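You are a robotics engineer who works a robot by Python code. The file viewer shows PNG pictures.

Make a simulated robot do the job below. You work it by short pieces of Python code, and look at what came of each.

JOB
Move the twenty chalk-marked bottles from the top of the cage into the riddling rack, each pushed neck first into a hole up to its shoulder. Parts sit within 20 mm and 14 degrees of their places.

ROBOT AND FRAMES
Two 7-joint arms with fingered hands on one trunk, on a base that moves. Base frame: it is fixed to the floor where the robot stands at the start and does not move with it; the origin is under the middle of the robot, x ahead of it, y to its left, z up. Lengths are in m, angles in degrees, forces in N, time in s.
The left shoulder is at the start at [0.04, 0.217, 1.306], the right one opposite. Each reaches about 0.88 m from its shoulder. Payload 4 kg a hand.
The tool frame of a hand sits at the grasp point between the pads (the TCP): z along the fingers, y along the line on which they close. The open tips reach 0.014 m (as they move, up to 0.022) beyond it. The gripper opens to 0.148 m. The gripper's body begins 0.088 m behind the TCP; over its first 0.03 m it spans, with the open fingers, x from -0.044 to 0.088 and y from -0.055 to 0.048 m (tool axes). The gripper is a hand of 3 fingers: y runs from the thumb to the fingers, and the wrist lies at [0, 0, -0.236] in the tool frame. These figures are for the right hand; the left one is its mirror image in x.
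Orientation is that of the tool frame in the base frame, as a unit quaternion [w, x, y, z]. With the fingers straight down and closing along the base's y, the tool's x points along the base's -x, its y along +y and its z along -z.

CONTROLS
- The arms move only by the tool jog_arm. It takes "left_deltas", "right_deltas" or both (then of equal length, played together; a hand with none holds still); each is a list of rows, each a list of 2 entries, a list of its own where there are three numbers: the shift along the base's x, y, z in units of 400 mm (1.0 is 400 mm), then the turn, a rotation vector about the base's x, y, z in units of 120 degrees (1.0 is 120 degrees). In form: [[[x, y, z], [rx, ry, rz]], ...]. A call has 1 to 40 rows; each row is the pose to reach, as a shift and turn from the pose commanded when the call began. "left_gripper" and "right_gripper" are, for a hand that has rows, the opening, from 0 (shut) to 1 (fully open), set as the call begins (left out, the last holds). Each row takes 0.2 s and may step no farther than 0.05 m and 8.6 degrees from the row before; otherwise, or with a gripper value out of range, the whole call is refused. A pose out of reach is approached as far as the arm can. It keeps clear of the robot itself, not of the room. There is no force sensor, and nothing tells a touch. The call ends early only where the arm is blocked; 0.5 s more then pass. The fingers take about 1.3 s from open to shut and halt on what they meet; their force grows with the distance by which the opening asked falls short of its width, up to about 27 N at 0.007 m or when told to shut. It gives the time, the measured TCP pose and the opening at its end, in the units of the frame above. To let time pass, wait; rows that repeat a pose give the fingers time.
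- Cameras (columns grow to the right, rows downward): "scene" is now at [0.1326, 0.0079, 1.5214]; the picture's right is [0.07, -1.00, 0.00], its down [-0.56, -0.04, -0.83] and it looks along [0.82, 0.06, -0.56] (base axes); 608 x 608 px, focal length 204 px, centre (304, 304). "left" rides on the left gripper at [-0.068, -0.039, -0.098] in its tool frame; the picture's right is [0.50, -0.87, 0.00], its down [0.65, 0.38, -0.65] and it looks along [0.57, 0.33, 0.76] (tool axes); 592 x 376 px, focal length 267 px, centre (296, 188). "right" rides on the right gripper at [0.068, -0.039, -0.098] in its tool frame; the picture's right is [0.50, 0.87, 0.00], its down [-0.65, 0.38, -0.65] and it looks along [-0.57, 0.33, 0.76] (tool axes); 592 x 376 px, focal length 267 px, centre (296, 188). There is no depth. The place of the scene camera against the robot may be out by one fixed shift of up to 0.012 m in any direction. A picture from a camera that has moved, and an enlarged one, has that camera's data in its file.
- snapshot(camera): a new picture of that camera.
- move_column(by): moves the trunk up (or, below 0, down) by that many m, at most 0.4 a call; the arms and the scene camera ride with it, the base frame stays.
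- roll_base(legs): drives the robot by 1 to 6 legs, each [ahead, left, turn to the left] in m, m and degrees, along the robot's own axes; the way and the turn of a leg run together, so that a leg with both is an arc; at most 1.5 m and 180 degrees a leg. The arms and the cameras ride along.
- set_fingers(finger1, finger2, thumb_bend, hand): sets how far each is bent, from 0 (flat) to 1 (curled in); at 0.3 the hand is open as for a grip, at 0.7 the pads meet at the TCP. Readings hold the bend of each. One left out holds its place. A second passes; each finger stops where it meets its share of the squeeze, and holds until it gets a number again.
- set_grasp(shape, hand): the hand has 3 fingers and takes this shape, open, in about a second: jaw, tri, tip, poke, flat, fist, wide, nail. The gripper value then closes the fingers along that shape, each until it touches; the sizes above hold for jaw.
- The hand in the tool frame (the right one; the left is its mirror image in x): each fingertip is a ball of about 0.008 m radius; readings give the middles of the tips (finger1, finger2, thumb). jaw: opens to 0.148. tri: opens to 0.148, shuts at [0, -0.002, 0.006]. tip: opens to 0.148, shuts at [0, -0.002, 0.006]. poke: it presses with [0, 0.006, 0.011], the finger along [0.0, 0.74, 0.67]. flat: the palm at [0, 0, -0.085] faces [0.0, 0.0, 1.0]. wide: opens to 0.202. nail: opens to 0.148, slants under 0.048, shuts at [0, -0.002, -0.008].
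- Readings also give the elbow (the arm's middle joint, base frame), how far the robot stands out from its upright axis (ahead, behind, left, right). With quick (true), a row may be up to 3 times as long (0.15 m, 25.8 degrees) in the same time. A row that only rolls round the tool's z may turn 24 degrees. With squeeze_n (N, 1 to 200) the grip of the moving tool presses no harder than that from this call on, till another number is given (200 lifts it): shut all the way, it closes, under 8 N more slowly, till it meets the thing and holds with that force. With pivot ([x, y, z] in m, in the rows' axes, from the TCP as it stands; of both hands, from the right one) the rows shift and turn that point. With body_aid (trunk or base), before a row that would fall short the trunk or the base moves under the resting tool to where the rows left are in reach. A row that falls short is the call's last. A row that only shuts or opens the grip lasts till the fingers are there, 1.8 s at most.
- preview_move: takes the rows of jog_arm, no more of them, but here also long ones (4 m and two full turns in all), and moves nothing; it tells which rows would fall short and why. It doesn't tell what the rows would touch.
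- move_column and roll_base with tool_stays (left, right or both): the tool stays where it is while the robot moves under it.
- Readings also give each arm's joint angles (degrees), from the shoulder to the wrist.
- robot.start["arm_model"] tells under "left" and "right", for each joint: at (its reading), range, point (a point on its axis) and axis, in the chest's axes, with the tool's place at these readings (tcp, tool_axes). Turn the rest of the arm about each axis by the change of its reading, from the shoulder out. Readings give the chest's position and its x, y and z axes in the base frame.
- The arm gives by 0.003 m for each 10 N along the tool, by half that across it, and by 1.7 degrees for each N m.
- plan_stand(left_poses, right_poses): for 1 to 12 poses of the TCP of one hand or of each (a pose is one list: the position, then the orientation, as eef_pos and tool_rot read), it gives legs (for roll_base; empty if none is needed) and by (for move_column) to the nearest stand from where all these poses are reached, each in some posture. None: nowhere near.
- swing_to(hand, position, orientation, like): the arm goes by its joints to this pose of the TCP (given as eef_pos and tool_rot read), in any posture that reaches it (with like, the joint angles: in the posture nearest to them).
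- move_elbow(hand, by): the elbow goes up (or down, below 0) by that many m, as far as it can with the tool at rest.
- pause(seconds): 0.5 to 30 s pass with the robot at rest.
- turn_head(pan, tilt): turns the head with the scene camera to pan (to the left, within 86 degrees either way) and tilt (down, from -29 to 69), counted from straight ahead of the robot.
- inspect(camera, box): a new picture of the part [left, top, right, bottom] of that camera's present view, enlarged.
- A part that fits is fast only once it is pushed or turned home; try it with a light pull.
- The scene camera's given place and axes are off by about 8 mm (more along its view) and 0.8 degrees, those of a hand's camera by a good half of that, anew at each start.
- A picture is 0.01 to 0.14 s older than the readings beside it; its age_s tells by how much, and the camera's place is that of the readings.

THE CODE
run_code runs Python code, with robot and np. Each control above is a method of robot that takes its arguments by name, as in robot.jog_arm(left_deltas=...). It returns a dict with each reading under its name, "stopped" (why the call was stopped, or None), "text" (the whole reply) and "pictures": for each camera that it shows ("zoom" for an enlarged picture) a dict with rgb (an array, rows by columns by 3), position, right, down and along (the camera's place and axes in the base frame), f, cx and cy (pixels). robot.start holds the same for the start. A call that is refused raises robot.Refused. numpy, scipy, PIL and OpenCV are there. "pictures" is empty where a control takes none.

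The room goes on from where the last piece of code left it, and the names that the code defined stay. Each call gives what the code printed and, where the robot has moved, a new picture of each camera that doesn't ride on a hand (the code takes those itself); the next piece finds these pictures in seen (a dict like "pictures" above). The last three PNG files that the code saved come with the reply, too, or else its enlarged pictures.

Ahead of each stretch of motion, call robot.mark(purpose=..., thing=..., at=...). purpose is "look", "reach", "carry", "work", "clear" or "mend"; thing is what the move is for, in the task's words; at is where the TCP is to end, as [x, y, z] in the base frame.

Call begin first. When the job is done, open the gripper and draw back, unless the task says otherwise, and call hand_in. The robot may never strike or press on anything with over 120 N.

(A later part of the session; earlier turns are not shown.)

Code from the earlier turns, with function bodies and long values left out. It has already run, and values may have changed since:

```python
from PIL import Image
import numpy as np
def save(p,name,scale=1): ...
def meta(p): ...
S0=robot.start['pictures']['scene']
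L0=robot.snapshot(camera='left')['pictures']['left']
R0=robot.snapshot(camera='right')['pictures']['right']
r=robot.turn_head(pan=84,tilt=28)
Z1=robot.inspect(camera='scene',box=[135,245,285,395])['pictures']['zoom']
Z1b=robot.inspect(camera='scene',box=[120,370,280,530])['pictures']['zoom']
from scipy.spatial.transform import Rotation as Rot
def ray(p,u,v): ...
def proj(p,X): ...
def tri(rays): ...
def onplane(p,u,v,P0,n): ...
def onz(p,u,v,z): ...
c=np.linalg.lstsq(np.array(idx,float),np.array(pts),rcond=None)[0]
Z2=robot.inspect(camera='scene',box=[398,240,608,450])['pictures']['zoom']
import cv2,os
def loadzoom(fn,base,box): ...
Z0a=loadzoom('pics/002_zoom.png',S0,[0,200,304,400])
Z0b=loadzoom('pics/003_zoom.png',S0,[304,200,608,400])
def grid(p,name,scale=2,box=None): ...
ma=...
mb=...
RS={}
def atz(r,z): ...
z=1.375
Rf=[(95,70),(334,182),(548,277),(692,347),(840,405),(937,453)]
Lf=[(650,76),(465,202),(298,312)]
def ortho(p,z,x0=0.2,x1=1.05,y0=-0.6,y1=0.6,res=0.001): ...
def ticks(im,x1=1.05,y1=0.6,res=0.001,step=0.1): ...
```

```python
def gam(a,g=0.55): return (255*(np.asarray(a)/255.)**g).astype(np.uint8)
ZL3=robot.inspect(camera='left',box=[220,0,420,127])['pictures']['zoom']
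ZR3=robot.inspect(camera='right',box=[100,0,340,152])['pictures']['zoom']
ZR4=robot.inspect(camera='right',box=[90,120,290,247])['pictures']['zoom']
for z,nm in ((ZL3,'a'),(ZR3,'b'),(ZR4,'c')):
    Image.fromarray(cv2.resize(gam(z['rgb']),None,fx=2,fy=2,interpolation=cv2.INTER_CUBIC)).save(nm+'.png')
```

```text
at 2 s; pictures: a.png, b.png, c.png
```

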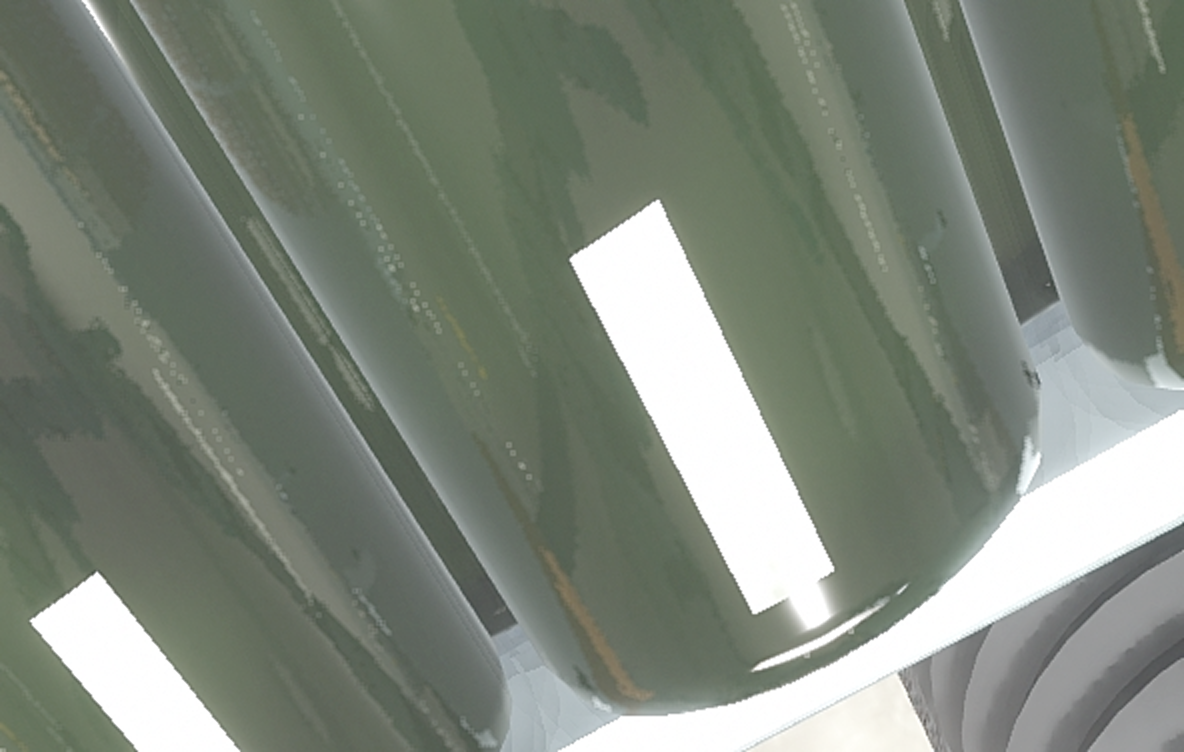

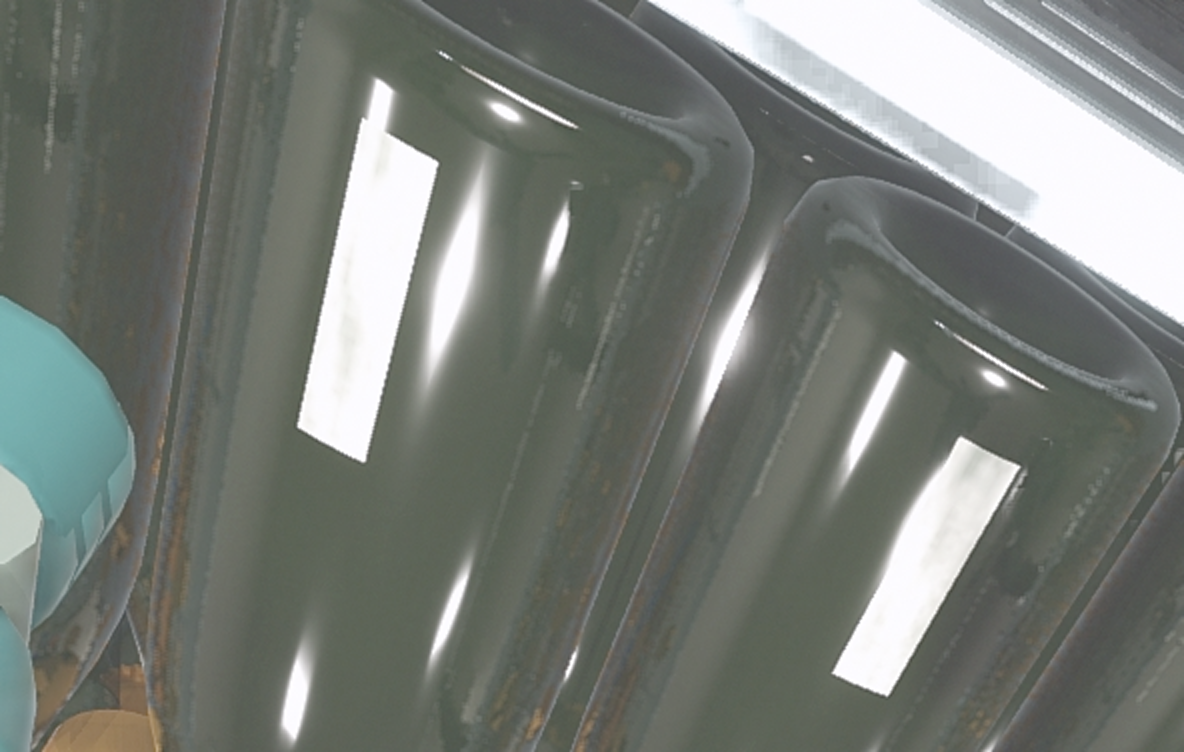

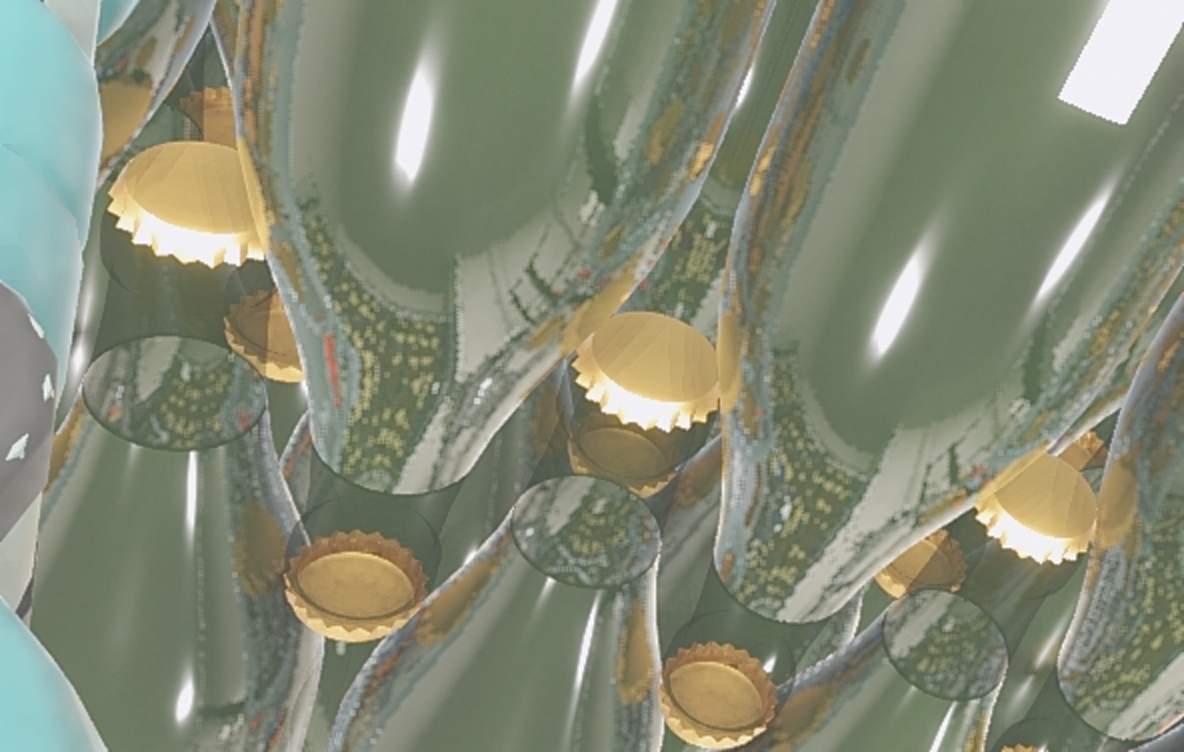

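```python
def tanplane(p,a,b,s=2):
    o,d1=ray(p,a[0]/s,a[1]/s);o,d2=ray(p,b[0]/s,b[1]/s);n=np.cross(d1,d2);n/=np.linalg.norm(n)
    if n[1]<0:n=-n
    return o,n
sil={'4l':(ZL3,(130,0),(510,615)),'4r':(ZL3,(905,0),(1020,325)),'3r':(ZL3,(82,0),(490,635)),'5l':(ZL3,(962,0),(1058,300)),
'8l':(ZR3,(748,205),(535,752)),'7r':(ZR3,(785,225),(572,750)),'8r':(ZR3,(233,0),(153,590)),'9l':(ZR3,(218,0),(140,560)),'7l':(ZR3,(1165,470),(975,750)),'6r':(ZR3,(1184,465),(990,752))}
for zc in (1.277,):
  for k,(p,a,b) in sil.items():
    o,n=tanplane(p,a,b)
    # y of the plane at x=0.43,z=zc ; centre = y -/+ R/n_y
    y=o[1]-(n[0]*(0.43-o[0])+n[2]*(zc-o[2]))/n[1]
    print(k,n,round(y,4),[round(y+(-1 if k[1]=='l' else 1)*R/n[1],4) for R in (0.043,0.044,0.045)])
# caps
print('near caps R',[onz(ZR4,x/2,y/2,1.278) for x,y in ((357,588),(716,695))])
print('far caps R',[onz(ZR4,x/2,y/2,1.278) for x,y in ((190,188),(648,354),(1045,490))])
capsS=[(Z0a,637,268),(Z0a,766,273),(Z0a,896,277),(Z0a,1027,280),(Z0a,1159,284),(Z0b,76,287),(Z0b,211,290),(Z0b,350,292),(Z0b,490,297),(Z0b,635,300)]
for p,x,y in capsS: print(onz(p,x/2,y/2+100,1.278))
print(tri([ray(Z0b,350/2,292/2+100),ray(ZR4,357/2,588/2)]),tri([ray(Z0b,211/2,290/2+100),ray(ZR4,716/2,695/2)]))
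```

```text
4l [-0.0302  0.9817  0.188 ] 0.2209 [np.float64(0.1771), np.float64(0.1761), np.float64(0.175)]
4r [-0.0301  0.9883 -0.1492] 0.1337 [np.float64(0.1772), np.float64(0.1782), np.float64(0.1792)]
3r [-0.0372  0.9774  0.2079] 0.226 [np.float64(0.27), np.float64(0.271), np.float64(0.272)]
5l [-0.0174  0.9842 -0.1762] 0.127 [np.float64(0.0833), np.float64(0.0823), np.float64(0.0813)]
8l [-0.0268  0.9992 -0.0287] -0.1577 [np.float64(-0.2007), np.float64(-0.2017), np.float64(-0.2027)]
7r [-0.03    0.9995 -0.0025] -0.1501 [np.float64(-0.1071), np.float64(-0.1061), np.float64(-0.1051)]
8r [-0.0357  0.9409 -0.3369] -0.246 [np.float64(-0.2003), np.float64(-0.1992), np.float64(-0.1982)]
9l [-0.027   0.9395 -0.3414] -0.2487 [np.float64(-0.2944), np.float64(-0.2955), np.float64(-0.2966)]
7l [-0.0059  0.9498  0.3128] -0.0628 [np.float64(-0.1081), np.float64(-0.1091), np.float64(-0.1102)]
6r [-0.0133  0.9473  0.32  ] -0.0595 [np.float64(-0.0141), np.float64(-0.013), np.float64(-0.012)]
near caps R [array([ 0.6632, -0.1935,  1.278 ]), array([ 0.659 , -0.1016,  1.278 ])]
far caps R [array([ 0.5557, -0.2457,  1.278 ]), array([ 0.5519, -0.1525,  1.278 ]), array([ 0.5456, -0.0584,  1.278 ])]
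[0.6603 0.4694 1.278 ]
[0.6582 0.3704 1.278 ]
[0.6578 0.2737 1.278 ]
[0.6592 0.1786 1.278 ]
[0.6589 0.084  1.278 ]
[ 0.6603 -0.0095  1.278 ]
[ 0.6618 -0.1032  1.278 ]
[ 0.6651 -0.1987  1.278 ]
[ 0.6635 -0.292   1.278 ]
[ 0.6654 -0.3883  1.278 ]
(array([ 0.6531, -0.1931,  1.2844]), [np.float64(0.0011210508596938987), np.float64(0.0011210508596938024)]) (array([ 0.6557, -0.102 ,  1.2806]), [np.float64(0.0001565550109913214), np.float64(0.0001565550109912228)])
at 2 s; pictures: none, as the robot has not moved
```

```python
import time
ZR5=robot.inspect(camera='right',box=[330,0,592,166])['pictures']['zoom']
ZL5=robot.inspect(camera='left',box=[200,130,360,270])['pictures']['zoom']
grid(ZR5,'a.png',2);grid(ZL5,'b.png',2);grid(S0,'c.png',3,[100,440,508,608])
```

```text
at 2 s; pictures: a.png, b.png, c.png
```

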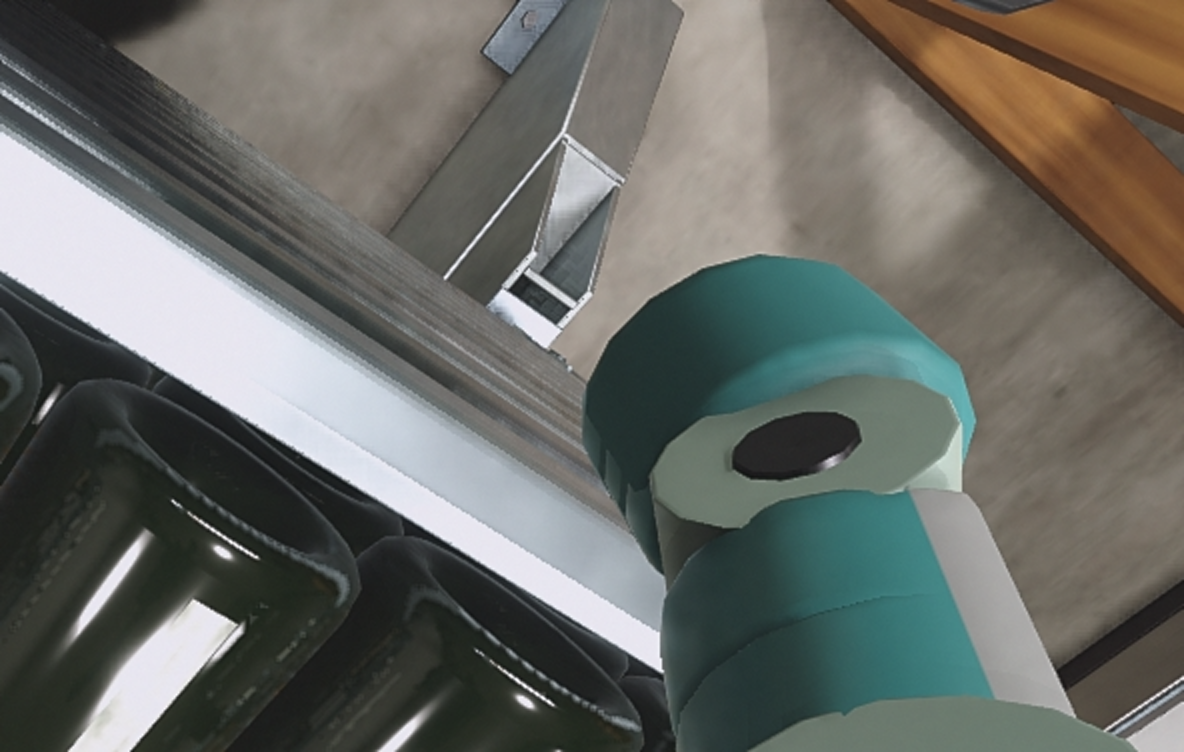

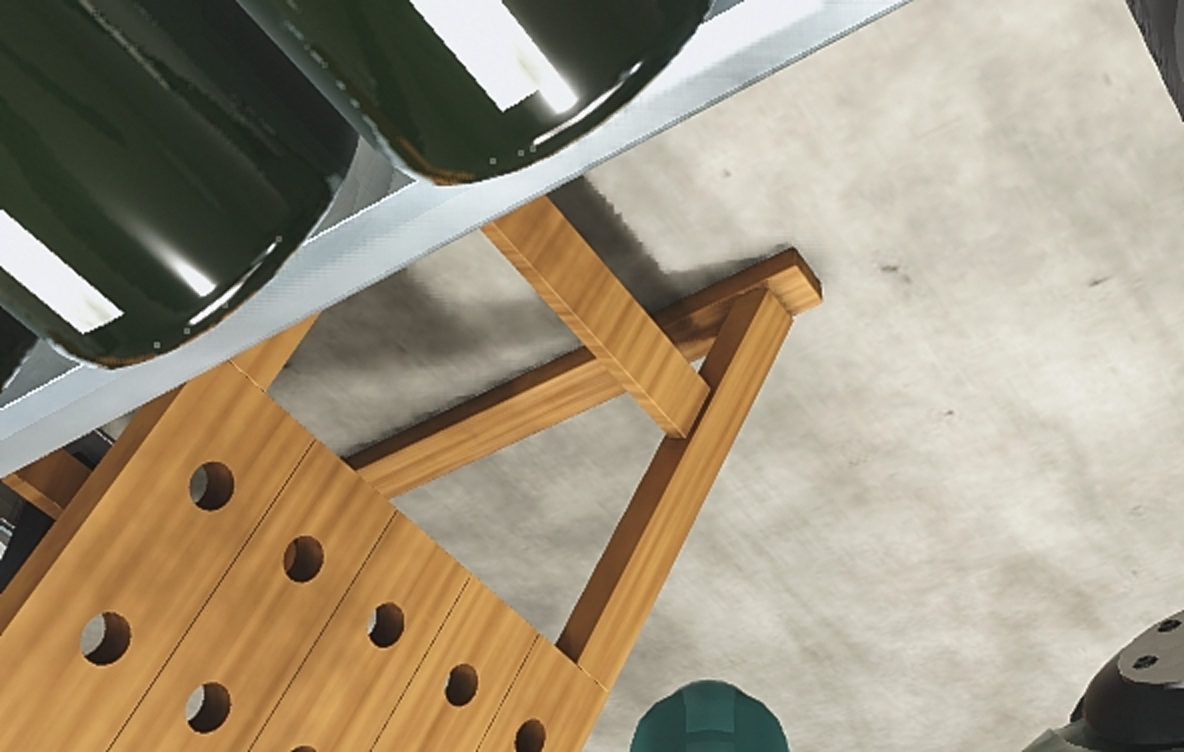

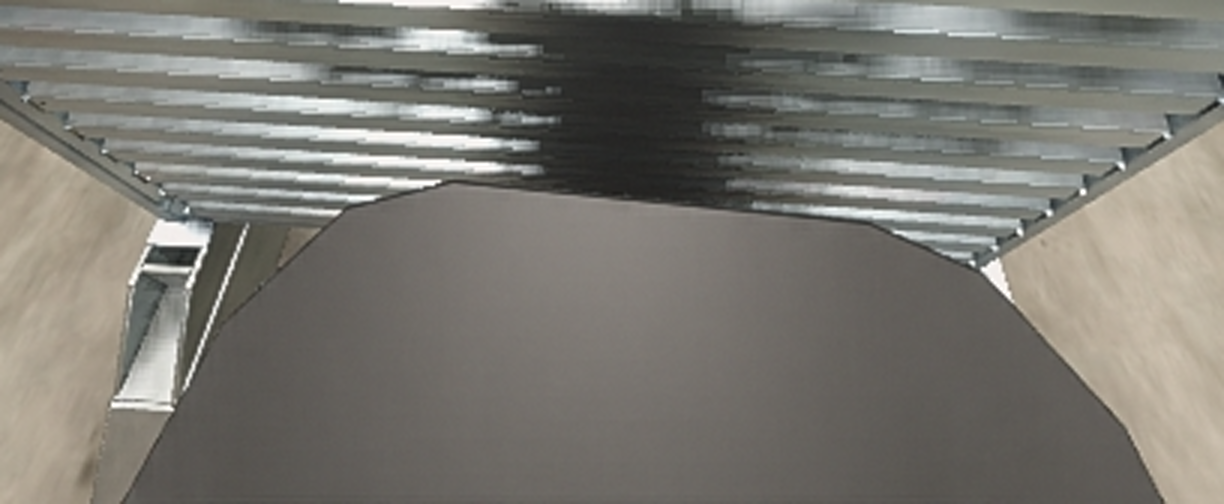

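```python
def T(*a):
    X,e=tri([ray(p,u,v) for p,u,v in a]);return np.round(X,4),np.round(e,4)
print('leg',T((S0,137.3,575),(ZR5,312,91)),T((S0,158.3,576),(ZR5,282.5,67.5)))
print('leg2',T((S0,144,535),(ZR5,295,147)),T((S0,163,536),(ZR5,266,127)))
print('leg far',onz(ZR5,341.5,5,0.0),onz(ZR5,341.5,5,0.1),onz(ZR5,341.5,5,0.2))
print('plate',onz(ZR5,241,26,0),onz(ZR5,255,37,0))
print('rack foot',T((Z1b,120,536),(ZL5,411,141)),T((Z1b,180,528),(ZL5,397,124)))
print('rack brace',T((Z1b,178,292),(ZL5,342,218)))
print('rack board corner',T((Z1b,116,82),(ZL5,304,345)), T((Z1,540,547),(ZL5,116,180)))
print('right rack leg in R', [onz(ZR5,u/2,v/2,0.03) for u,v in ((830,0),(1184,325),(885,0))])
# side rails
def line_plane(p,a,b):
    o,d1=ray(p,*a);o,d2=ray(p,*b);n=np.cross(d1,d2);return o,n/np.linalg.norm(n)
def line2(A,B,x):
    M=np.array([A[1][1:],B[1][1:]]);b=np.array([A[1]@A[0]-A[1][0]*x,B[1]@B[0]-B[1][0]*x]);return np.linalg.solve(M,b)
print('left rail top', [onplane(Z0a,u/2,v/2+100,[0,0.57,0],np.array([0,1,0.])) for u,v in ((0,235),(600,70),(800,15))])
print('left rail top Z2', [onplane(Z2,u,v,[0,0.57,0],np.array([0,1,0.])) for u,v in ((97,57),(608,39))])
print('left rail bot', [onplane(Z0a,u/2,v/2+100,[0,0.57,0],np.array([0,1,0.])) for u,v in ((0,425),(520,215))])
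print('left rail bot Z2', [onplane(Z2,u,v,[0,0.57,0],np.array([0,1,0.])) for u,v in ((60,141),(608,113))])
print('slot',T((Z0a,505/2,121/2+100),(Z2,391,72)),T((Z0a,437/2,213/2+100),(Z2,295,121)))
print('right rail top', [onplane(Z0b,u/2,v/2+100,[0,-0.46,0],np.array([0,1,0.])) for u,v in ((1216,400),(580,118),(400,28))])
print('right rail bot', [onplane(Z0b,u/2,v/2+100,[0,-0.46,0],np.array([0,1,0.])) for u,v in ((1216,545),(570,175))])
print('front rail top S0',[onz(Z0a,u/2,v/2+100,z) for z in (1.24,1.26,1.28) for u,v in ((600,608),(600,660))])
print('front rail top R',[onz(ZR5,u/2,v/2,z) for z in (1.24,1.26,1.28) for u,v in ((300,455),(300,290))])
print('front rail top L',[onz(ZL5,u/2,v/2,z) for z in (1.24,1.26,1.28) for u,v in ((360,212),(600,168))])
```

```text
leg (array([0.1491, 0.6793, 0.1664]), array([0.0027, 0.0027])) (array([0.1517, 0.593 , 0.1662]), array([0.0015, 0.0015]))
leg2 (array([0.2432, 0.6722, 0.2729]), array([0.0025, 0.0025])) (array([0.2467, 0.5973, 0.2634]), array([0.0024, 0.0024]))
leg far [-0.0052  0.6955  0.    ] [0.0144 0.6407 0.1   ] [0.034  0.5859 0.2   ]
plate [0.1274 0.541  0.    ] [0.1261 0.5835 0.    ]
rack foot (array([-0.7837,  0.66  , -0.0594]), array([0.0106, 0.0106])) (array([-0.6894,  0.6561, -0.0373]), array([0.0068, 0.0068]))
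rack brace (array([-0.6899,  0.8363,  0.2421]), array([0.0095, 0.0095]))
rack board corner (array([-0.7481,  0.9753,  0.5463]), array([0.0114, 0.0114])) (array([-0.0832,  0.9482,  0.5992]), array([0.0044, 0.0044]))
right rack leg in R [array([-0.0808,  0.8031,  0.03  ]), array([-0.1013,  1.484 ,  0.03  ]), array([-0.1093,  0.8524,  0.03  ])]
left rail top [array([0.4412, 0.57  , 1.3861]), array([0.8239, 0.57  , 1.3808]), array([1.163 , 0.57  , 1.3761])]
left rail top Z2 [array([0.4007, 0.57  , 1.3921]), array([0.9062, 0.57  , 1.3923])]
left rail bot [array([0.3951, 0.57  , 1.3153]), array([0.6898, 0.57  , 1.3048])]
left rail bot Z2 [array([0.3888, 0.57  , 1.3148]), array([0.9678, 0.57  , 1.3165])]
slot (array([0.7644, 0.6185, 1.3523]), array([0.0014, 0.0014])) (array([0.6532, 0.5956, 1.3154]), array([0.0034, 0.0034]))
right rail top [array([ 0.4403, -0.46  ,  1.3447]), array([ 0.9252, -0.46  ,  1.3346]), array([ 1.4075, -0.46  ,  1.3363])]
right rail bot [array([ 0.4062, -0.46  ,  1.2977]), array([ 0.9073, -0.46  ,  1.2889])]
front rail top S0 [array([0.3741, 0.308 , 1.24  ]), array([0.3457, 0.2875, 1.24  ]), array([0.3569, 0.2867, 1.26  ]), array([0.3305, 0.2676, 1.26  ]), array([0.3397, 0.2653, 1.28  ]), array([0.3154, 0.2477, 1.28  ])]
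front rail top R [array([0.3504, 0.0152, 1.24  ]), array([ 0.3199, -0.0141,  1.24  ]), array([0.3471, 0.0043, 1.26  ]), array([ 0.3185, -0.0231,  1.26  ]), array([ 0.3437, -0.0066,  1.28  ]), array([ 0.3171, -0.0321,  1.28  ])]
front rail top L [array([0.3198, 0.3515, 1.24  ]), array([0.3008, 0.2918, 1.24  ]), array([0.33  , 0.3393, 1.26  ]), array([0.3123, 0.2837, 1.26  ]), array([0.3402, 0.3271, 1.28  ]), array([0.3239, 0.2755, 1.28  ])]
at 2 s; pictures: none, as the robot has not moved
```

```python
AM=robot.start['arm_model']
def rodr(a,t):
    K=np.array([[0,-a[2],a[1]],[a[2],0,-a[0]],[-a[1],a[0],0]]);return np.eye(3)+np.sin(t)*K+(1-np.cos(t))*K@K
class Arm:
    def __init__(s,m):
        s.q0=np.radians(m['at']);s.lim=np.radians(m['range']);s.p=np.array(m['point']);a=np.array(m['axis']);s.a=a/np.linalg.norm(a,axis=1)[:,None]
        s.tcp=np.array(m['tcp']);R=np.array(m['tool_axes']).T;U,_,V=np.linalg.svd(R);s.R=U@V
    def fk(s,q):
        R=np.eye(3);t=np.zeros(3);P=[];A=[]
        for i in range(7):
            p=R@s.p[i]+t;a=R@s.a[i];P.append(p);A.append(a)
            Ri=rodr(a,q[i]-s.q0[i]);R=Ri@R;t=Ri@(t-p)+p
        return R@s.tcp+t,R@s.R,np.array(P),np.array(A)
    def ik(s,pos,R,q,it=60,null=None):
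        q=q.copy()
        for k in range(it):
            p,Rc,P,A=s.fk(q)
            e=np.r_[pos-p,0.3*Rot.from_matrix(R@Rc.T).as_rotvec()]
            if np.linalg.norm(e)<2e-4 and (null is None or k>8): break
            J=np.vstack([np.cross(A,p-P).T,0.3*A.T])
            Ji=J.T@np.linalg.inv(J@J.T+1e-4*np.eye(6))
            dq=Ji@e
            if null is not None and k<it-10: dq+=(np.eye(7)-Ji@J)@(0.3*(null-q))
            m=np.abs(dq).max()
            if m>0.4:dq*=0.4/m
            q=np.clip(q+dq,s.lim[:,0],s.lim[:,1])
        return q,np.linalg.norm(e)
    def margin(s,q): return np.degrees(np.minimum(q-s.lim[:,0],s.lim[:,1]-q))
ARM={h:Arm(AM[h]) for h in ('left','right')}
for h in ARM:
    a=ARM[h]
    for q in (a.q0,np.zeros(7),np.radians([0,0,0,90,0,0,0]),np.radians([90,0,0,0,0,0,0]),np.radians([0,90,0,0,0,0,0])):
        p,R,P,A=a.fk(q);print(h,np.degrees(q).round(),p,'elbow',P[3],'wrist',P[5],'d',np.linalg.norm(P[5]-P[1]).round(3),'z',R[:,2],'x',R[:,0])
a=ARM['right']
print([ (t,np.linalg.norm((lambda P:P[5]-P[1])(a.fk(np.radians([0,0,0,t,0,0,0]))[2])).round(3)) for t in (2,10,20,30,40,50,60,90,120,144)])
```

```text
left [ 144.   35. -104.   87. -102.  142.  -91.] [0.39   0.2101 0.1332] elbow [0.2236 0.4037 0.2531] wrist [0.3884 0.21   0.3689] d 0.51 z [ 0.0068  0.0005 -1.    ] x [-1.     -0.0002 -0.0068]
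left [0. 0. 0. 0. 0. 0. 0.] [ 0.0384  0.2164 -0.8777] elbow [ 0.0665  0.2162 -0.3641] wrist [ 0.0375  0.2162 -0.642 ] d 0.643 z [ 0.0036  0.0005 -1.    ] x [-0.0001  1.      0.0005]
left [ 0.  0.  0. 90.  0.  0.  0.] [ 0.5802  0.2162 -0.3923] elbow [ 0.0665  0.2162 -0.3641] wrist [ 0.3445  0.2162 -0.3931] d 0.501 z [1.     0.0001 0.0036] x [-0.0001  1.      0.0003]
left [90.  0.  0.  0.  0.  0.  0.] [0.9139 0.2161 0.0043] elbow [0.4002 0.216  0.0325] wrist [0.6782 0.216  0.0035] d 0.643 z [1.     0.0001 0.0036] x [-0.0001  1.      0.0003]
left [ 0. 90.  0.  0.  0.  0.  0.] [0.0351 1.0948 0.0015] elbow [0.0652 0.5813 0.0014] wrist [0.0352 0.8591 0.0013] d 0.643 z [-0.0001  1.      0.0005] x [-0.0037 -0.0005  1.    ]
right [ 141.   25.  -91.   87. -100.  144.  104.] [ 0.3558 -0.1127  0.1511] elbow [ 0.2524 -0.344   0.2673] wrist [ 0.3542 -0.1128  0.3867] d 0.511 z [ 0.0066  0.0005 -1.    ] x [-1.      0.     -0.0066]
right [0. 0. 0. 0. 0. 0. 0.] [ 0.0382 -0.2168 -0.8778] elbow [ 0.0665 -0.217  -0.3643] wrist [ 0.0374 -0.2169 -0.6422] d 0.643 z [ 0.0037  0.0004 -1.    ] x [0.     1.     0.0004]
right [ 0.  0.  0. 90.  0.  0.  0.] [ 0.58   -0.2169 -0.3925] elbow [ 0.0665 -0.217  -0.3643] wrist [ 0.3444 -0.217  -0.3933] d 0.501 z [1.     0.0001 0.0037] x [-0.0001  1.      0.0004]
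right [90.  0.  0.  0.  0.  0.  0.] [ 0.9138 -0.2172  0.004 ] elbow [ 0.4002 -0.2171  0.0322] wrist [ 0.6781 -0.2172  0.0032] d 0.643 z [ 1.     -0.      0.0037] x [0.     1.     0.0004]
right [ 0. 90.  0.  0.  0.  0.  0.] [ 0.0349 -1.0957  0.0006] elbow [ 0.0651 -0.5823  0.0008] wrist [ 0.0349 -0.8601  0.0007] d 0.643 z [-0.0001 -1.     -0.0004] x [ 0.0037  0.0004 -1.    ]
[(2, np.float64(0.644)), (10, np.float64(0.646)), (20, np.float64(0.644)), (30, np.float64(0.637)), (40, np.float64(0.626)), (50, np.float64(0.609)), (60, np.float64(0.589)), (90, np.float64(0.501)), (120, np.float64(0.381)), (144, np.float64(0.269))]
at 2 s; pictures: none, as the robot has not moved
```

```python
def Rz(d): return Rot.from_euler('z',d,degrees=True).as_matrix()
c0,c1,c2=c
nb=np.array([0.018,-0.898,0.44]);nb/=np.linalg.norm(nb)
def toolR(hand,neck,zdir):
    x=np.array(neck,float)*(1 if hand=='left' else -1);x/=np.linalg.norm(x)
    z=np.array(zdir,float);z=z-x*(z@x);z/=np.linalg.norm(z)
    return np.stack([x,np.cross(z,x),z],1)
def to_chest(base,zc,p,R):
    B=Rz(base[2]);return B.T@(np.array(p)-np.array([base[0],base[1],zc]))-np.array([0.005,0,0]),B.T@R
rng=np.random.default_rng(0)
def solve(hand,p,R,n=6):
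    a=ARM[hand];best=None
    w=p-0.236*R[:,2]
    if np.linalg.norm(w-a.p[1])>0.64: return None
    for k in range(n):
        q0=rng.uniform(a.lim[:,0],a.lim[:,1])*0.7
        q,e=a.ik(p,R,q0,null=a.lim.mean(1))
        if e<1e-3:
            m=a.margin(q).min()
            if best is None or m>best[0]:best=(m,q)
    return best
up=-c1/np.linalg.norm(c1);rt=c2/np.linalg.norm(c2)
for hand,hd in (('left',0),('left',30),('right',180),('right',150),('right',120),('right',90)):
  for i in (0,1,3):
    out=[]
    for psi in (-90,-60,-30,0,30,60,90):
        zdir=-up*np.cos(np.radians(psi))+rt*np.sin(np.radians(psi))  # psi>0: wrist on the left
        R=toolR(hand,-nb,zdir);p=c0+i*c1+2*c2+0.11*nb
        w=p-0.236*R[:,2]
        sh=Rz(hd)@np.array([0.04,0.217 if hand=='left' else -0.217,0])
        base=(w[0]-sh[0],0.35,hd);zc=min(1.335,w[2]+0.05)
        s=solve(hand,*to_chest(base,zc,p,R),n=3)
        out.append('%d:%.2f/%s'%(psi,np.linalg.norm(w-np.array([w[0],0.35+sh[1],zc])),'--' if s is None else '%d'%s[0]))
    print(hand,hd,'row',i,out)
```

```text
left 0 row 0 ['-90:0.58/56', '-60:0.63/29', '-30:0.67/--', '0:0.68/--', '30:0.67/--', '60:0.63/36', '90:0.57/37']
left 0 row 1 ['-90:0.51/48', '-60:0.56/46', '-30:0.60/44', '0:0.61/--', '30:0.60/39', '60:0.56/24', '90:0.50/36']
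left 0 row 3 ['-90:0.38/--', '-60:0.43/--', '-30:0.46/43', '0:0.47/46', '30:0.46/21', '60:0.42/24', '90:0.36/20']
left 30 row 0 ['-90:0.59/55', '-60:0.64/--', '-30:0.68/--', '0:0.69/--', '30:0.68/--', '60:0.64/28', '90:0.58/60']
left 30 row 1 ['-90:0.52/49', '-60:0.57/23', '-30:0.61/47', '0:0.62/11', '30:0.61/49', '60:0.57/38', '90:0.51/40']
left 30 row 3 ['-90:0.38/25', '-60:0.43/16', '-30:0.47/21', '0:0.48/13', '30:0.47/19', '60:0.43/32', '90:0.37/22']
right 180 row 0 ['-90:0.58/35', '-60:0.63/30', '-30:0.67/--', '0:0.68/--', '30:0.67/--', '60:0.63/35', '90:0.57/48']
right 180 row 1 ['-90:0.51/33', '-60:0.56/31', '-30:0.60/0', '0:0.61/40', '30:0.60/44', '60:0.56/46', '90:0.50/25']
right 180 row 3 ['-90:0.38/22', '-60:0.43/18', '-30:0.46/21', '0:0.47/33', '30:0.46/--', '60:0.42/32', '90:0.36/--']
right 150 row 0 ['-90:0.59/55', '-60:0.64/--', '-30:0.68/--', '0:0.69/--', '30:0.68/--', '60:0.64/29', '90:0.58/58']
right 150 row 1 ['-90:0.52/48', '-60:0.57/60', '-30:0.61/13', '0:0.62/28', '30:0.61/49', '60:0.57/53', '90:0.51/48']
right 150 row 3 ['-90:0.38/24', '-60:0.43/26', '-30:0.47/25', '0:0.48/36', '30:0.47/41', '60:0.43/28', '90:0.37/22']
right 120 row 0 ['-90:0.66/--', '-60:0.71/--', '-30:0.74/--', '0:0.75/--', '30:0.74/--', '60:0.70/--', '90:0.65/--']
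right 120 row 1 ['-90:0.59/58', '-60:0.64/27', '-30:0.67/--', '0:0.69/--', '30:0.67/--', '60:0.63/34', '90:0.58/32']
right 120 row 3 ['-90:0.45/40', '-60:0.50/20', '-30:0.53/63', '0:0.55/12', '30:0.53/13', '60:0.49/16', '90:0.44/15']
right 90 row 0 ['-90:0.76/--', '-60:0.81/--', '-30:0.85/--', '0:0.86/--', '30:0.84/--', '60:0.80/--', '90:0.75/--']
right 90 row 1 ['-90:0.69/--', '-60:0.74/--', '-30:0.78/--', '0:0.79/--', '30:0.77/--', '60:0.73/--', '90:0.68/--']
right 90 row 3 ['-90:0.55/54', '-60:0.60/46', '-30:0.64/28', '0:0.65/--', '30:0.63/12', '60:0.59/--', '90:0.54/--']
at 2 s; pictures: none, as the robot has not moved
```

```python
from scipy.spatial.transform import Slerp
from scipy.interpolate import PchipInterpolator, CubicSpline
ST={k:v for k,v in r.items()} if 'left_eef_pos' in r else dict(robot.start)
LOG=[]
def upd(res):
    global ST
    if 'left_eef_pos' in res: ST=dict(res)
    if res.get('stopped'): print('STOPPED:',res['stopped'])
    return res
def q2R(q): return Rot.from_quat([q[1],q[2],q[3],q[0]]).as_matrix()
def R2q(R):
    q=Rot.from_matrix(R).as_quat();return [float(q[3]),float(q[0]),float(q[1]),float(q[2])]
def pose(h): return np.array(ST[h+'_eef_pos'],float),q2R(ST[h+'_tool_rot'])
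def path(wps,vs=0.04,rs=7.5,blend=0.03,ease=True,nmin=1):
    """wps: list of (p,R) incl. start. Dense polyline, corners rounded, resampled into rows."""
    P=[];Q=[]
    for (p0,R0),(p1,R1) in zip(wps[:-1],wps[1:]):
        rv=Rot.from_matrix(R1@R0.T).as_rotvec()
        L=max(np.linalg.norm(p1-p0),np.degrees(np.linalg.norm(rv))/rs*vs);n=max(1,int(L/0.002))
        for t in np.arange(n)/n: P.append(p0+(p1-p0)*t);Q.append(Rot.from_rotvec(rv*t).as_matrix()@R0)
    P.append(wps[-1][0]);Q.append(wps[-1][1]);P=np.array(P);Q=np.array(Q);N=len(P)
    w=int(blend/0.002)
    if len(wps)>2 and w>0:
        P2=P.copy();Q2=Q.copy()
        for i in range(N):
            k=min(w,i,N-1-i);P2[i]=P[i-k:i+k+1].mean(0);U,_,V=np.linalg.svd(Q[i-k:i+k+1].mean(0));Q2[i]=U@V
        P,Q=P2,Q2
    RR=Rot.from_matrix(Q)
    ds=np.maximum(np.linalg.norm(np.diff(P,axis=0),axis=1)/vs,np.degrees((RR[1:]*RR[:-1].inv()).magnitude())/rs)
    s=np.r_[0,np.cumsum(ds+1e-9)];S=s[-1]
    n=max(nmin,int(np.ceil(S+(1.0 if ease and S>2 else 0))))
    wts=np.ones(n)
    if ease and n>=4: wts[0]=wts[-1]=0.5
    ss=np.cumsum(wts)/wts.sum()*S
    sl=Slerp(s,RR)
    return [(np.array([np.interp(x,s,P[:,j]) for j in range(3)]),sl(min(x,S)).as_matrix()) for x in ss]
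def rows_of(start,ps):
    p0,R0=start
    return [[((p-p0)/0.4).tolist(),(np.degrees(Rot.from_matrix(R@R0.T).as_rotvec())/120).tolist()] for p,R in ps]
def show(h):
    p,R=pose(h);print(h,'t',ST['clock'],'p',p,'q',ST[h+'_tool_rot'],'w',ST[h+'_gripper_width'],'bend',ST[h+'_bend'],'J',ST[h+'_joint angles'],'elbow',ST[h+'_elbow'],'base',ST['robot x, y, heading'],'chest z',ST['chest position'][2])
def go(h,wps,grip=None,vs=0.04,rs=7.5,blend=0.03,ease=True,quiet=False,**kw):
    st=pose(h);ps=path([st]+[(np.array(p,float),R) for p,R in wps],vs,rs,blend,ease)
    assert len(ps)<=40,len(ps)
    a={h+'_deltas':rows_of(st,ps)}
    if grip is not None:a[h+'_gripper']=grip
    res=upd(robot.jog_arm(**a,**kw))
    p,R=pose(h);e=p-ps[-1][0];er=np.degrees(Rot.from_matrix(R@ps[-1][1].T).as_rotvec())
    if not quiet: show(h);print('  rows',len(ps),'err mm',(e*1000).round(1),'deg',er.round(2))
    return res
PICS={}
def snap(cam,name=None,box=None):
    res=robot.snapshot(camera=cam) if box is None else robot.inspect(camera=cam,box=[int(x) for x in box])
    p=dict(res['pictures'][cam if box is None else 'zoom']);p['cam']=cam
    p['st']={k:v for k,v in ST.items() if k not in('pictures','text','arm_model')}
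    if name:PICS[name]=p
    return p
ST=dict(robot.start);ST['head pan, tilt']=[84.0,28.1]
p,R=pose('left')
robot.mark(purpose='look',thing='room for the base between cage and rack',at=[0.31,0.36,1.45])
res=go('left',[([0.31,0.36,1.45],Rz(100)@R)])
print(res['stands out'],list(res['pictures']))
L1=snap('left','L1');grid(L1,'a.png',2)
```

```text
left t 6.3 p [0.3074 0.3583 1.4516] q [-0.001, 0.765, -0.644, 0.0] w 0.1478 bend [0.3, 0.3, 0.3] J [167.2, 52.7, -123.3, 94.6, -120.0, 165.2, -25.4] elbow [0.1095, 0.4932, 1.5338] base [0.0011, -0.0013, -0.1] chest z 1.3051
  rows 15 err mm [-2.6 -1.7  1.6] deg [ 0.07  0.04 -0.18]
[0.449, 0.276, 0.572, 0.407] []
at 6 s; pictures: scene, a.png
```

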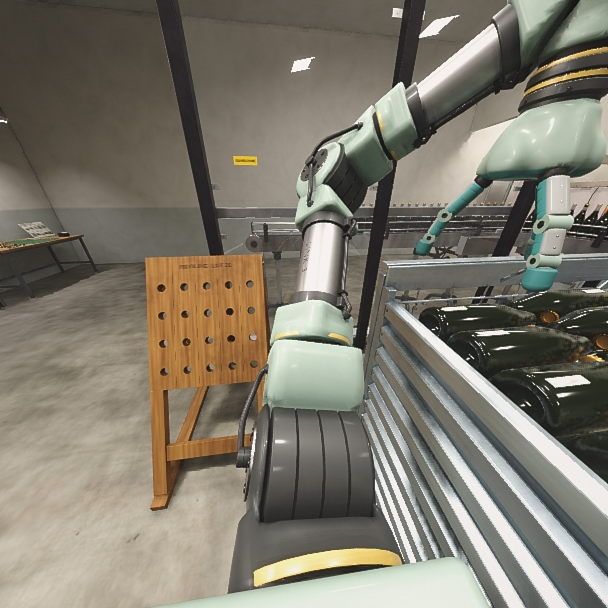

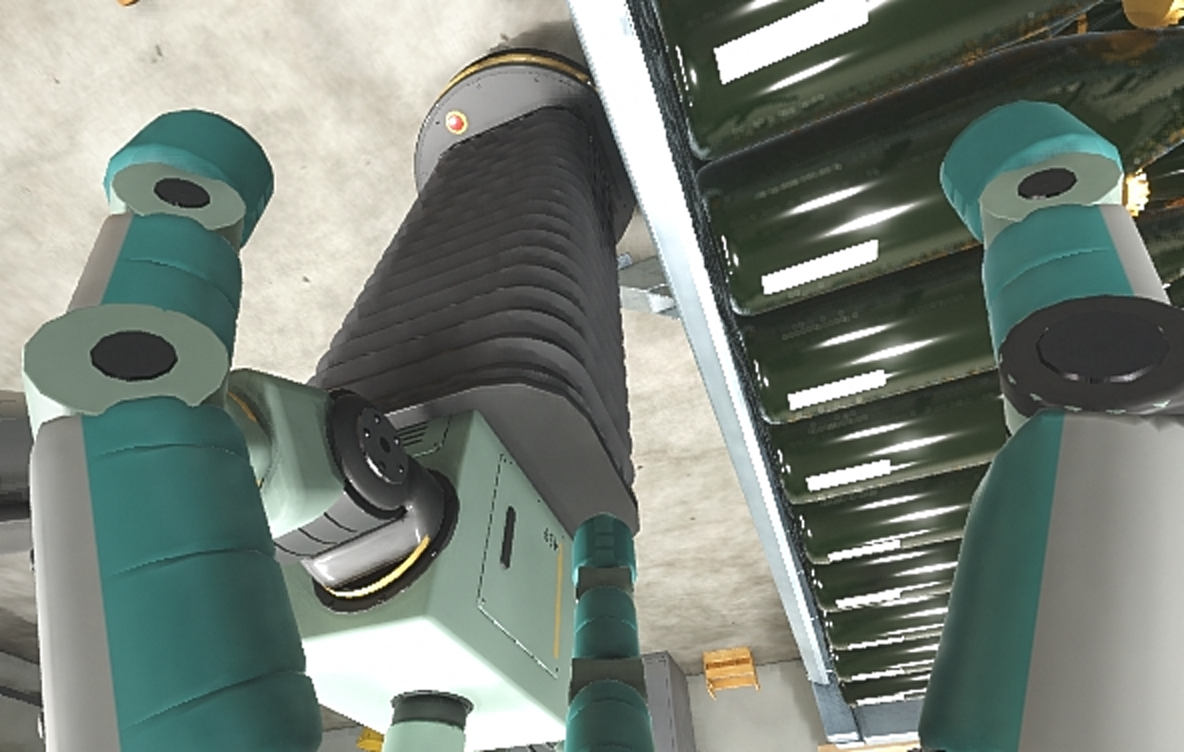

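```python
Zb=snap('left',box=[190,0,370,180])
im=cv2.resize(np.asarray(Zb['rgb']).astype(np.uint8),None,fx=2,fy=2,interpolation=cv2.INTER_CUBIC)
th=np.linspace(0,2*np.pi,90)
for z,col in ((0.02,(255,0,0)),(0.15,(0,255,0)),(0.3,(0,0,255))):
    uv=proj(Zb,np.stack([0.276*np.cos(th),0.276*np.sin(th),z+0*th],1))*2
    for u,v in uv: cv2.circle(im,(int(u),int(v)),1,col,-1)
Image.fromarray(im).save('a.png')
Zs=snap('scene',box=[330,240,480,390]);grid(Zs,'b.png',1)
Zl=snap('left',box=[370,290,480,376]);grid(Zl,'c.png',1)
```

```text
at 6 s; pictures: a.png, b.png, c.png
```

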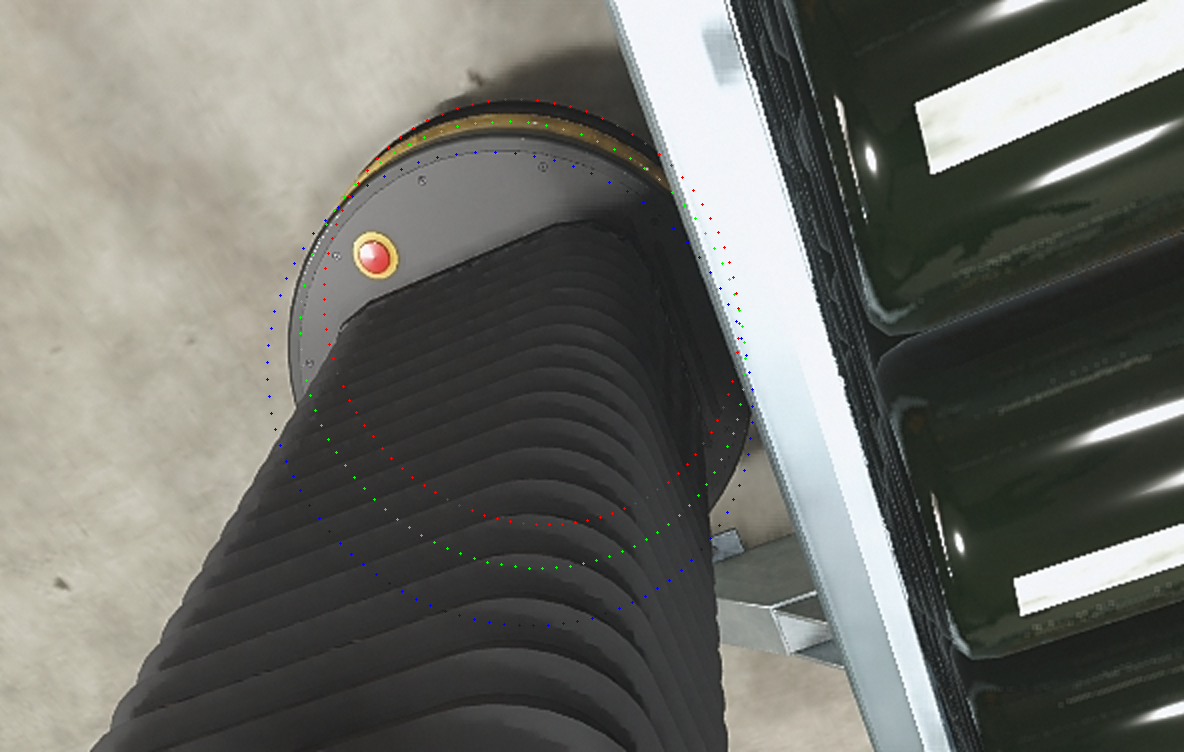

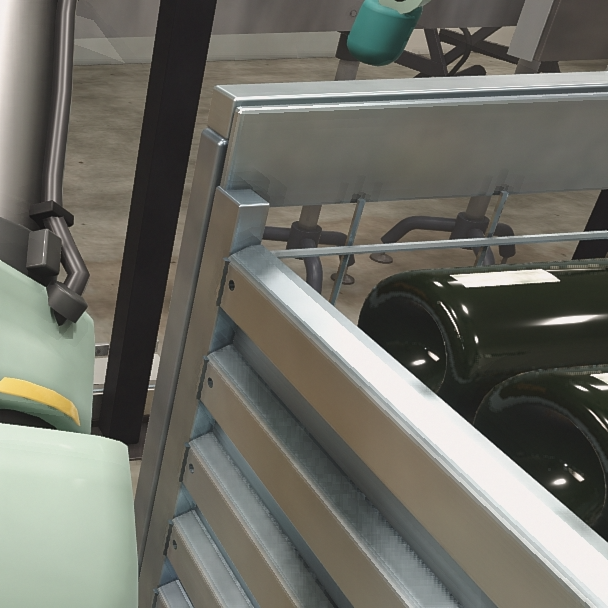

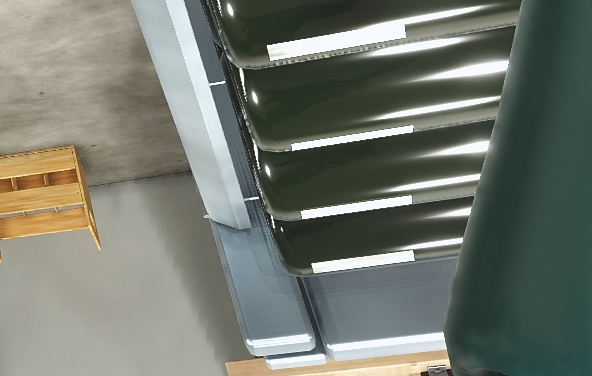

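```python
nx=np.array([1,0.023,0]);P0=[0.320,0,0]
for nm,p,uv in (('frontrail L end',Zs,(232,257)),('post top',Zs,(236,205)),('left rail top',Zs,(236,100)),('left rail outer',Zs,(218,86)),('front R end',Zl,(210,217)),('post R top',Zl,(250,355))):
    print(nm,onplane(p,*uv,P0,nx))
print('right rail',[onplane(Zl,u,v,[0,-0.5,0],np.array([0,1,0.])) for u,v in ((330,347),(443,333),(330,359))])
print('right leg',[onz(Zb,u/2,v/2,0.166) for u,v in ((772,608),(783,652))],[onz(Zb,u/2,v/2,0.0) for u,v in ((736,530),(745,552))])
# column outline
for u,v in ((370,302),(560,222),(600,220),(342,325)): print('col',onz(Zb,u/2,v/2,0.23))
print('col top',[onz(L1,u/2,v/2,z) for z in (1.08,1.12) for u,v in ((510,384),(560,400),(635,505))])
print('col top S0',[onz(S0,u/2,v/2,z) for z in (1.08,1.12) for u,v in ((500,1001),(780,1030),(430,1020),(850,1057))])
# left bottles from L1
im=ticks(ortho(L1,1.322));Image.fromarray(im).save('a.png')
```

```text
frontrail L end [0.3069 0.5674 1.2772]
post top [0.3068 0.5754 1.3112]
left rail top [0.3062 0.5999 1.3737]
left rail outer [0.3056 0.6251 1.3755]
front R end [ 0.3637 -1.9012  0.7662]
post R top [ 0.3647 -1.9454  0.9586]
right rail [array([ 0.3952, -0.5   ,  1.3181]), array([ 0.4617, -0.5   ,  1.317 ]), array([ 0.3929, -0.5   ,  1.3243])]
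right leg [array([ 0.1973, -0.4248,  0.166 ]), array([ 0.1914, -0.5032,  0.166 ])] [array([ 0.1679, -0.3756,  0.    ]), array([ 0.1697, -0.4163,  0.    ])]
col [-0.1121  0.1593  0.23  ]
col [0.1237 0.1622 0.23  ]
col [0.1653 0.1492 0.23  ]
col [-0.1551  0.1479  0.23  ]
col top [array([0.1028, 0.0747, 1.08  ]), array([0.1482, 0.0307, 1.08  ]), array([ 0.1714, -0.2019,  1.08  ]), array([0.1226, 0.1052, 1.12  ]), array([0.1641, 0.0649, 1.12  ]), array([ 0.1853, -0.1479,  1.12  ])]
col top S0 [array([0.2175, 0.0998, 1.08  ]), array([ 0.216, -0.118,  1.08 ]), array([0.2032, 0.1508, 1.08  ]), array([ 0.2052, -0.1654,  1.08  ]), array([0.2098, 0.0915, 1.12  ]), array([ 0.2085, -0.1066,  1.12  ]), array([0.1968, 0.1378, 1.12  ]), array([ 0.1987, -0.1497,  1.12  ])]
at 6 s; pictures: a.png
```

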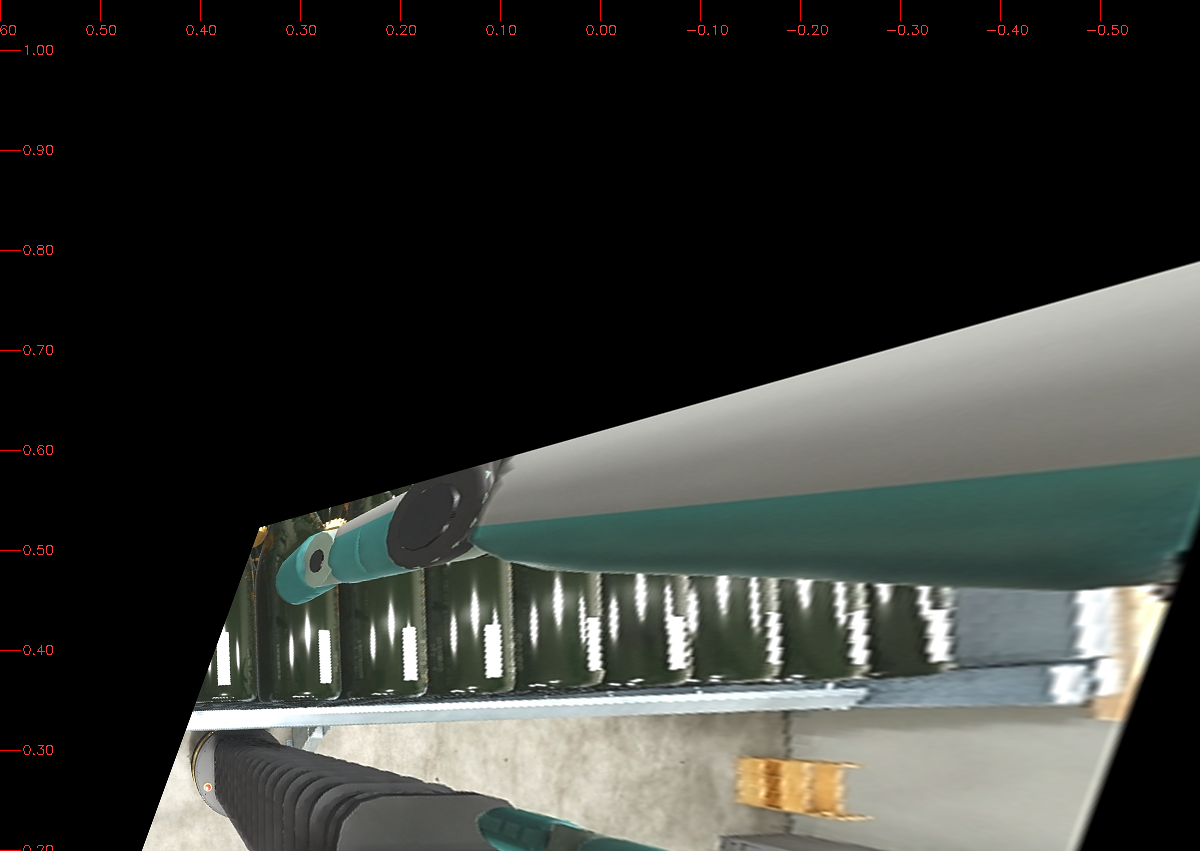

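```python
ax=np.array([1,0.023,0]);ax/=np.linalg.norm(ax)
def rad(p,u,v,A,ax=ax):
    o,d=ray(p,u,v);n=np.cross(d,ax);n/=np.linalg.norm(n);r=(o-A)@n
    M=np.stack([d,-ax],1);t=np.linalg.lstsq(M,A-o,rcond=None)[0];return round(float(A[0]+t[1]),4),round(float(r),4)
A8=np.array([0.43,-0.2005,1.279]);A7=np.array([0.43,-0.1072,1.279])
print('8 left',[rad(ZR4,u/2,v/2,A8) for u,v in ((775,0),(735,110),(700,195),(660,255),(620,305),(560,360),(520,405),(490,445),(465,478))])
print('8 right',[rad(ZR4,u/2,v/2,A8) for u,v in ((237,20),(236,120),(250,200),(275,280),(298,345),(310,410),(316,450))])
print('7 right',[rad(ZR4,u/2,v/2,A7) for u,v in ((815,0),(770,120),(738,210),(724,290),(720,400),(722,490),(716,560))])
print('cap8',[rad(ZR4,u/2,v/2,A8) for u,v in ((285,585),(428,598),(292,520),(438,545))])
print('base8',[rad(ZR3,u/2,v/2,A8) for u,v in ((750,150),(748,205),(735,125))], [onz(ZR3,u/2,v/2,z) for u,v,z in ((520,62,1.279+0.036),(600,0,1.279-0.03))])
for k in range(1,4): pass
Zc=snap('right',box=[140,140,260,260]);Image.fromarray(cv2.resize(gam(Zc['rgb'],0.45),None,fx=2,fy=2,interpolation=cv2.INTER_CUBIC)).save('a.png')
Zd=snap('scene',box=[470,280,608,370]);Image.fromarray(cv2.resize(gam(Zd['rgb'],0.6),None,fx=1.5,fy=1.5,interpolation=cv2.INTER_CUBIC)).save('b.png')
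```

```text
8 left [(0.458, -0.0428), (0.4841, -0.0434), (0.5068, -0.0431), (0.5257, -0.0401), (0.5432, -0.0362), (0.5652, -0.0286), (0.583, -0.0238), (0.5988, -0.0205), (0.6123, -0.0176)]
8 right [(0.4988, 0.0416), (0.5216, 0.0393), (0.5411, 0.035), (0.562, 0.0283), (0.5803, 0.0219), (0.6003, 0.017), (0.6135, 0.014)]
7 right [(0.4515, 0.044), (0.4801, 0.0432), (0.5037, 0.0423), (0.5253, 0.0386), (0.5567, 0.0301), (0.5843, 0.0213), (0.6084, 0.0154)]
cap8 [(0.6651, 0.0138), (0.66, -0.018), (0.6395, 0.0155), (0.6388, -0.0165)]
base8 [(0.3614, -0.0395), (0.3698, -0.0426), (0.3592, -0.0356)] [array([ 0.3586, -0.1959,  1.315 ]), array([ 0.3585, -0.1979,  1.249 ])]
at 6 s; pictures: a.png, b.png
```

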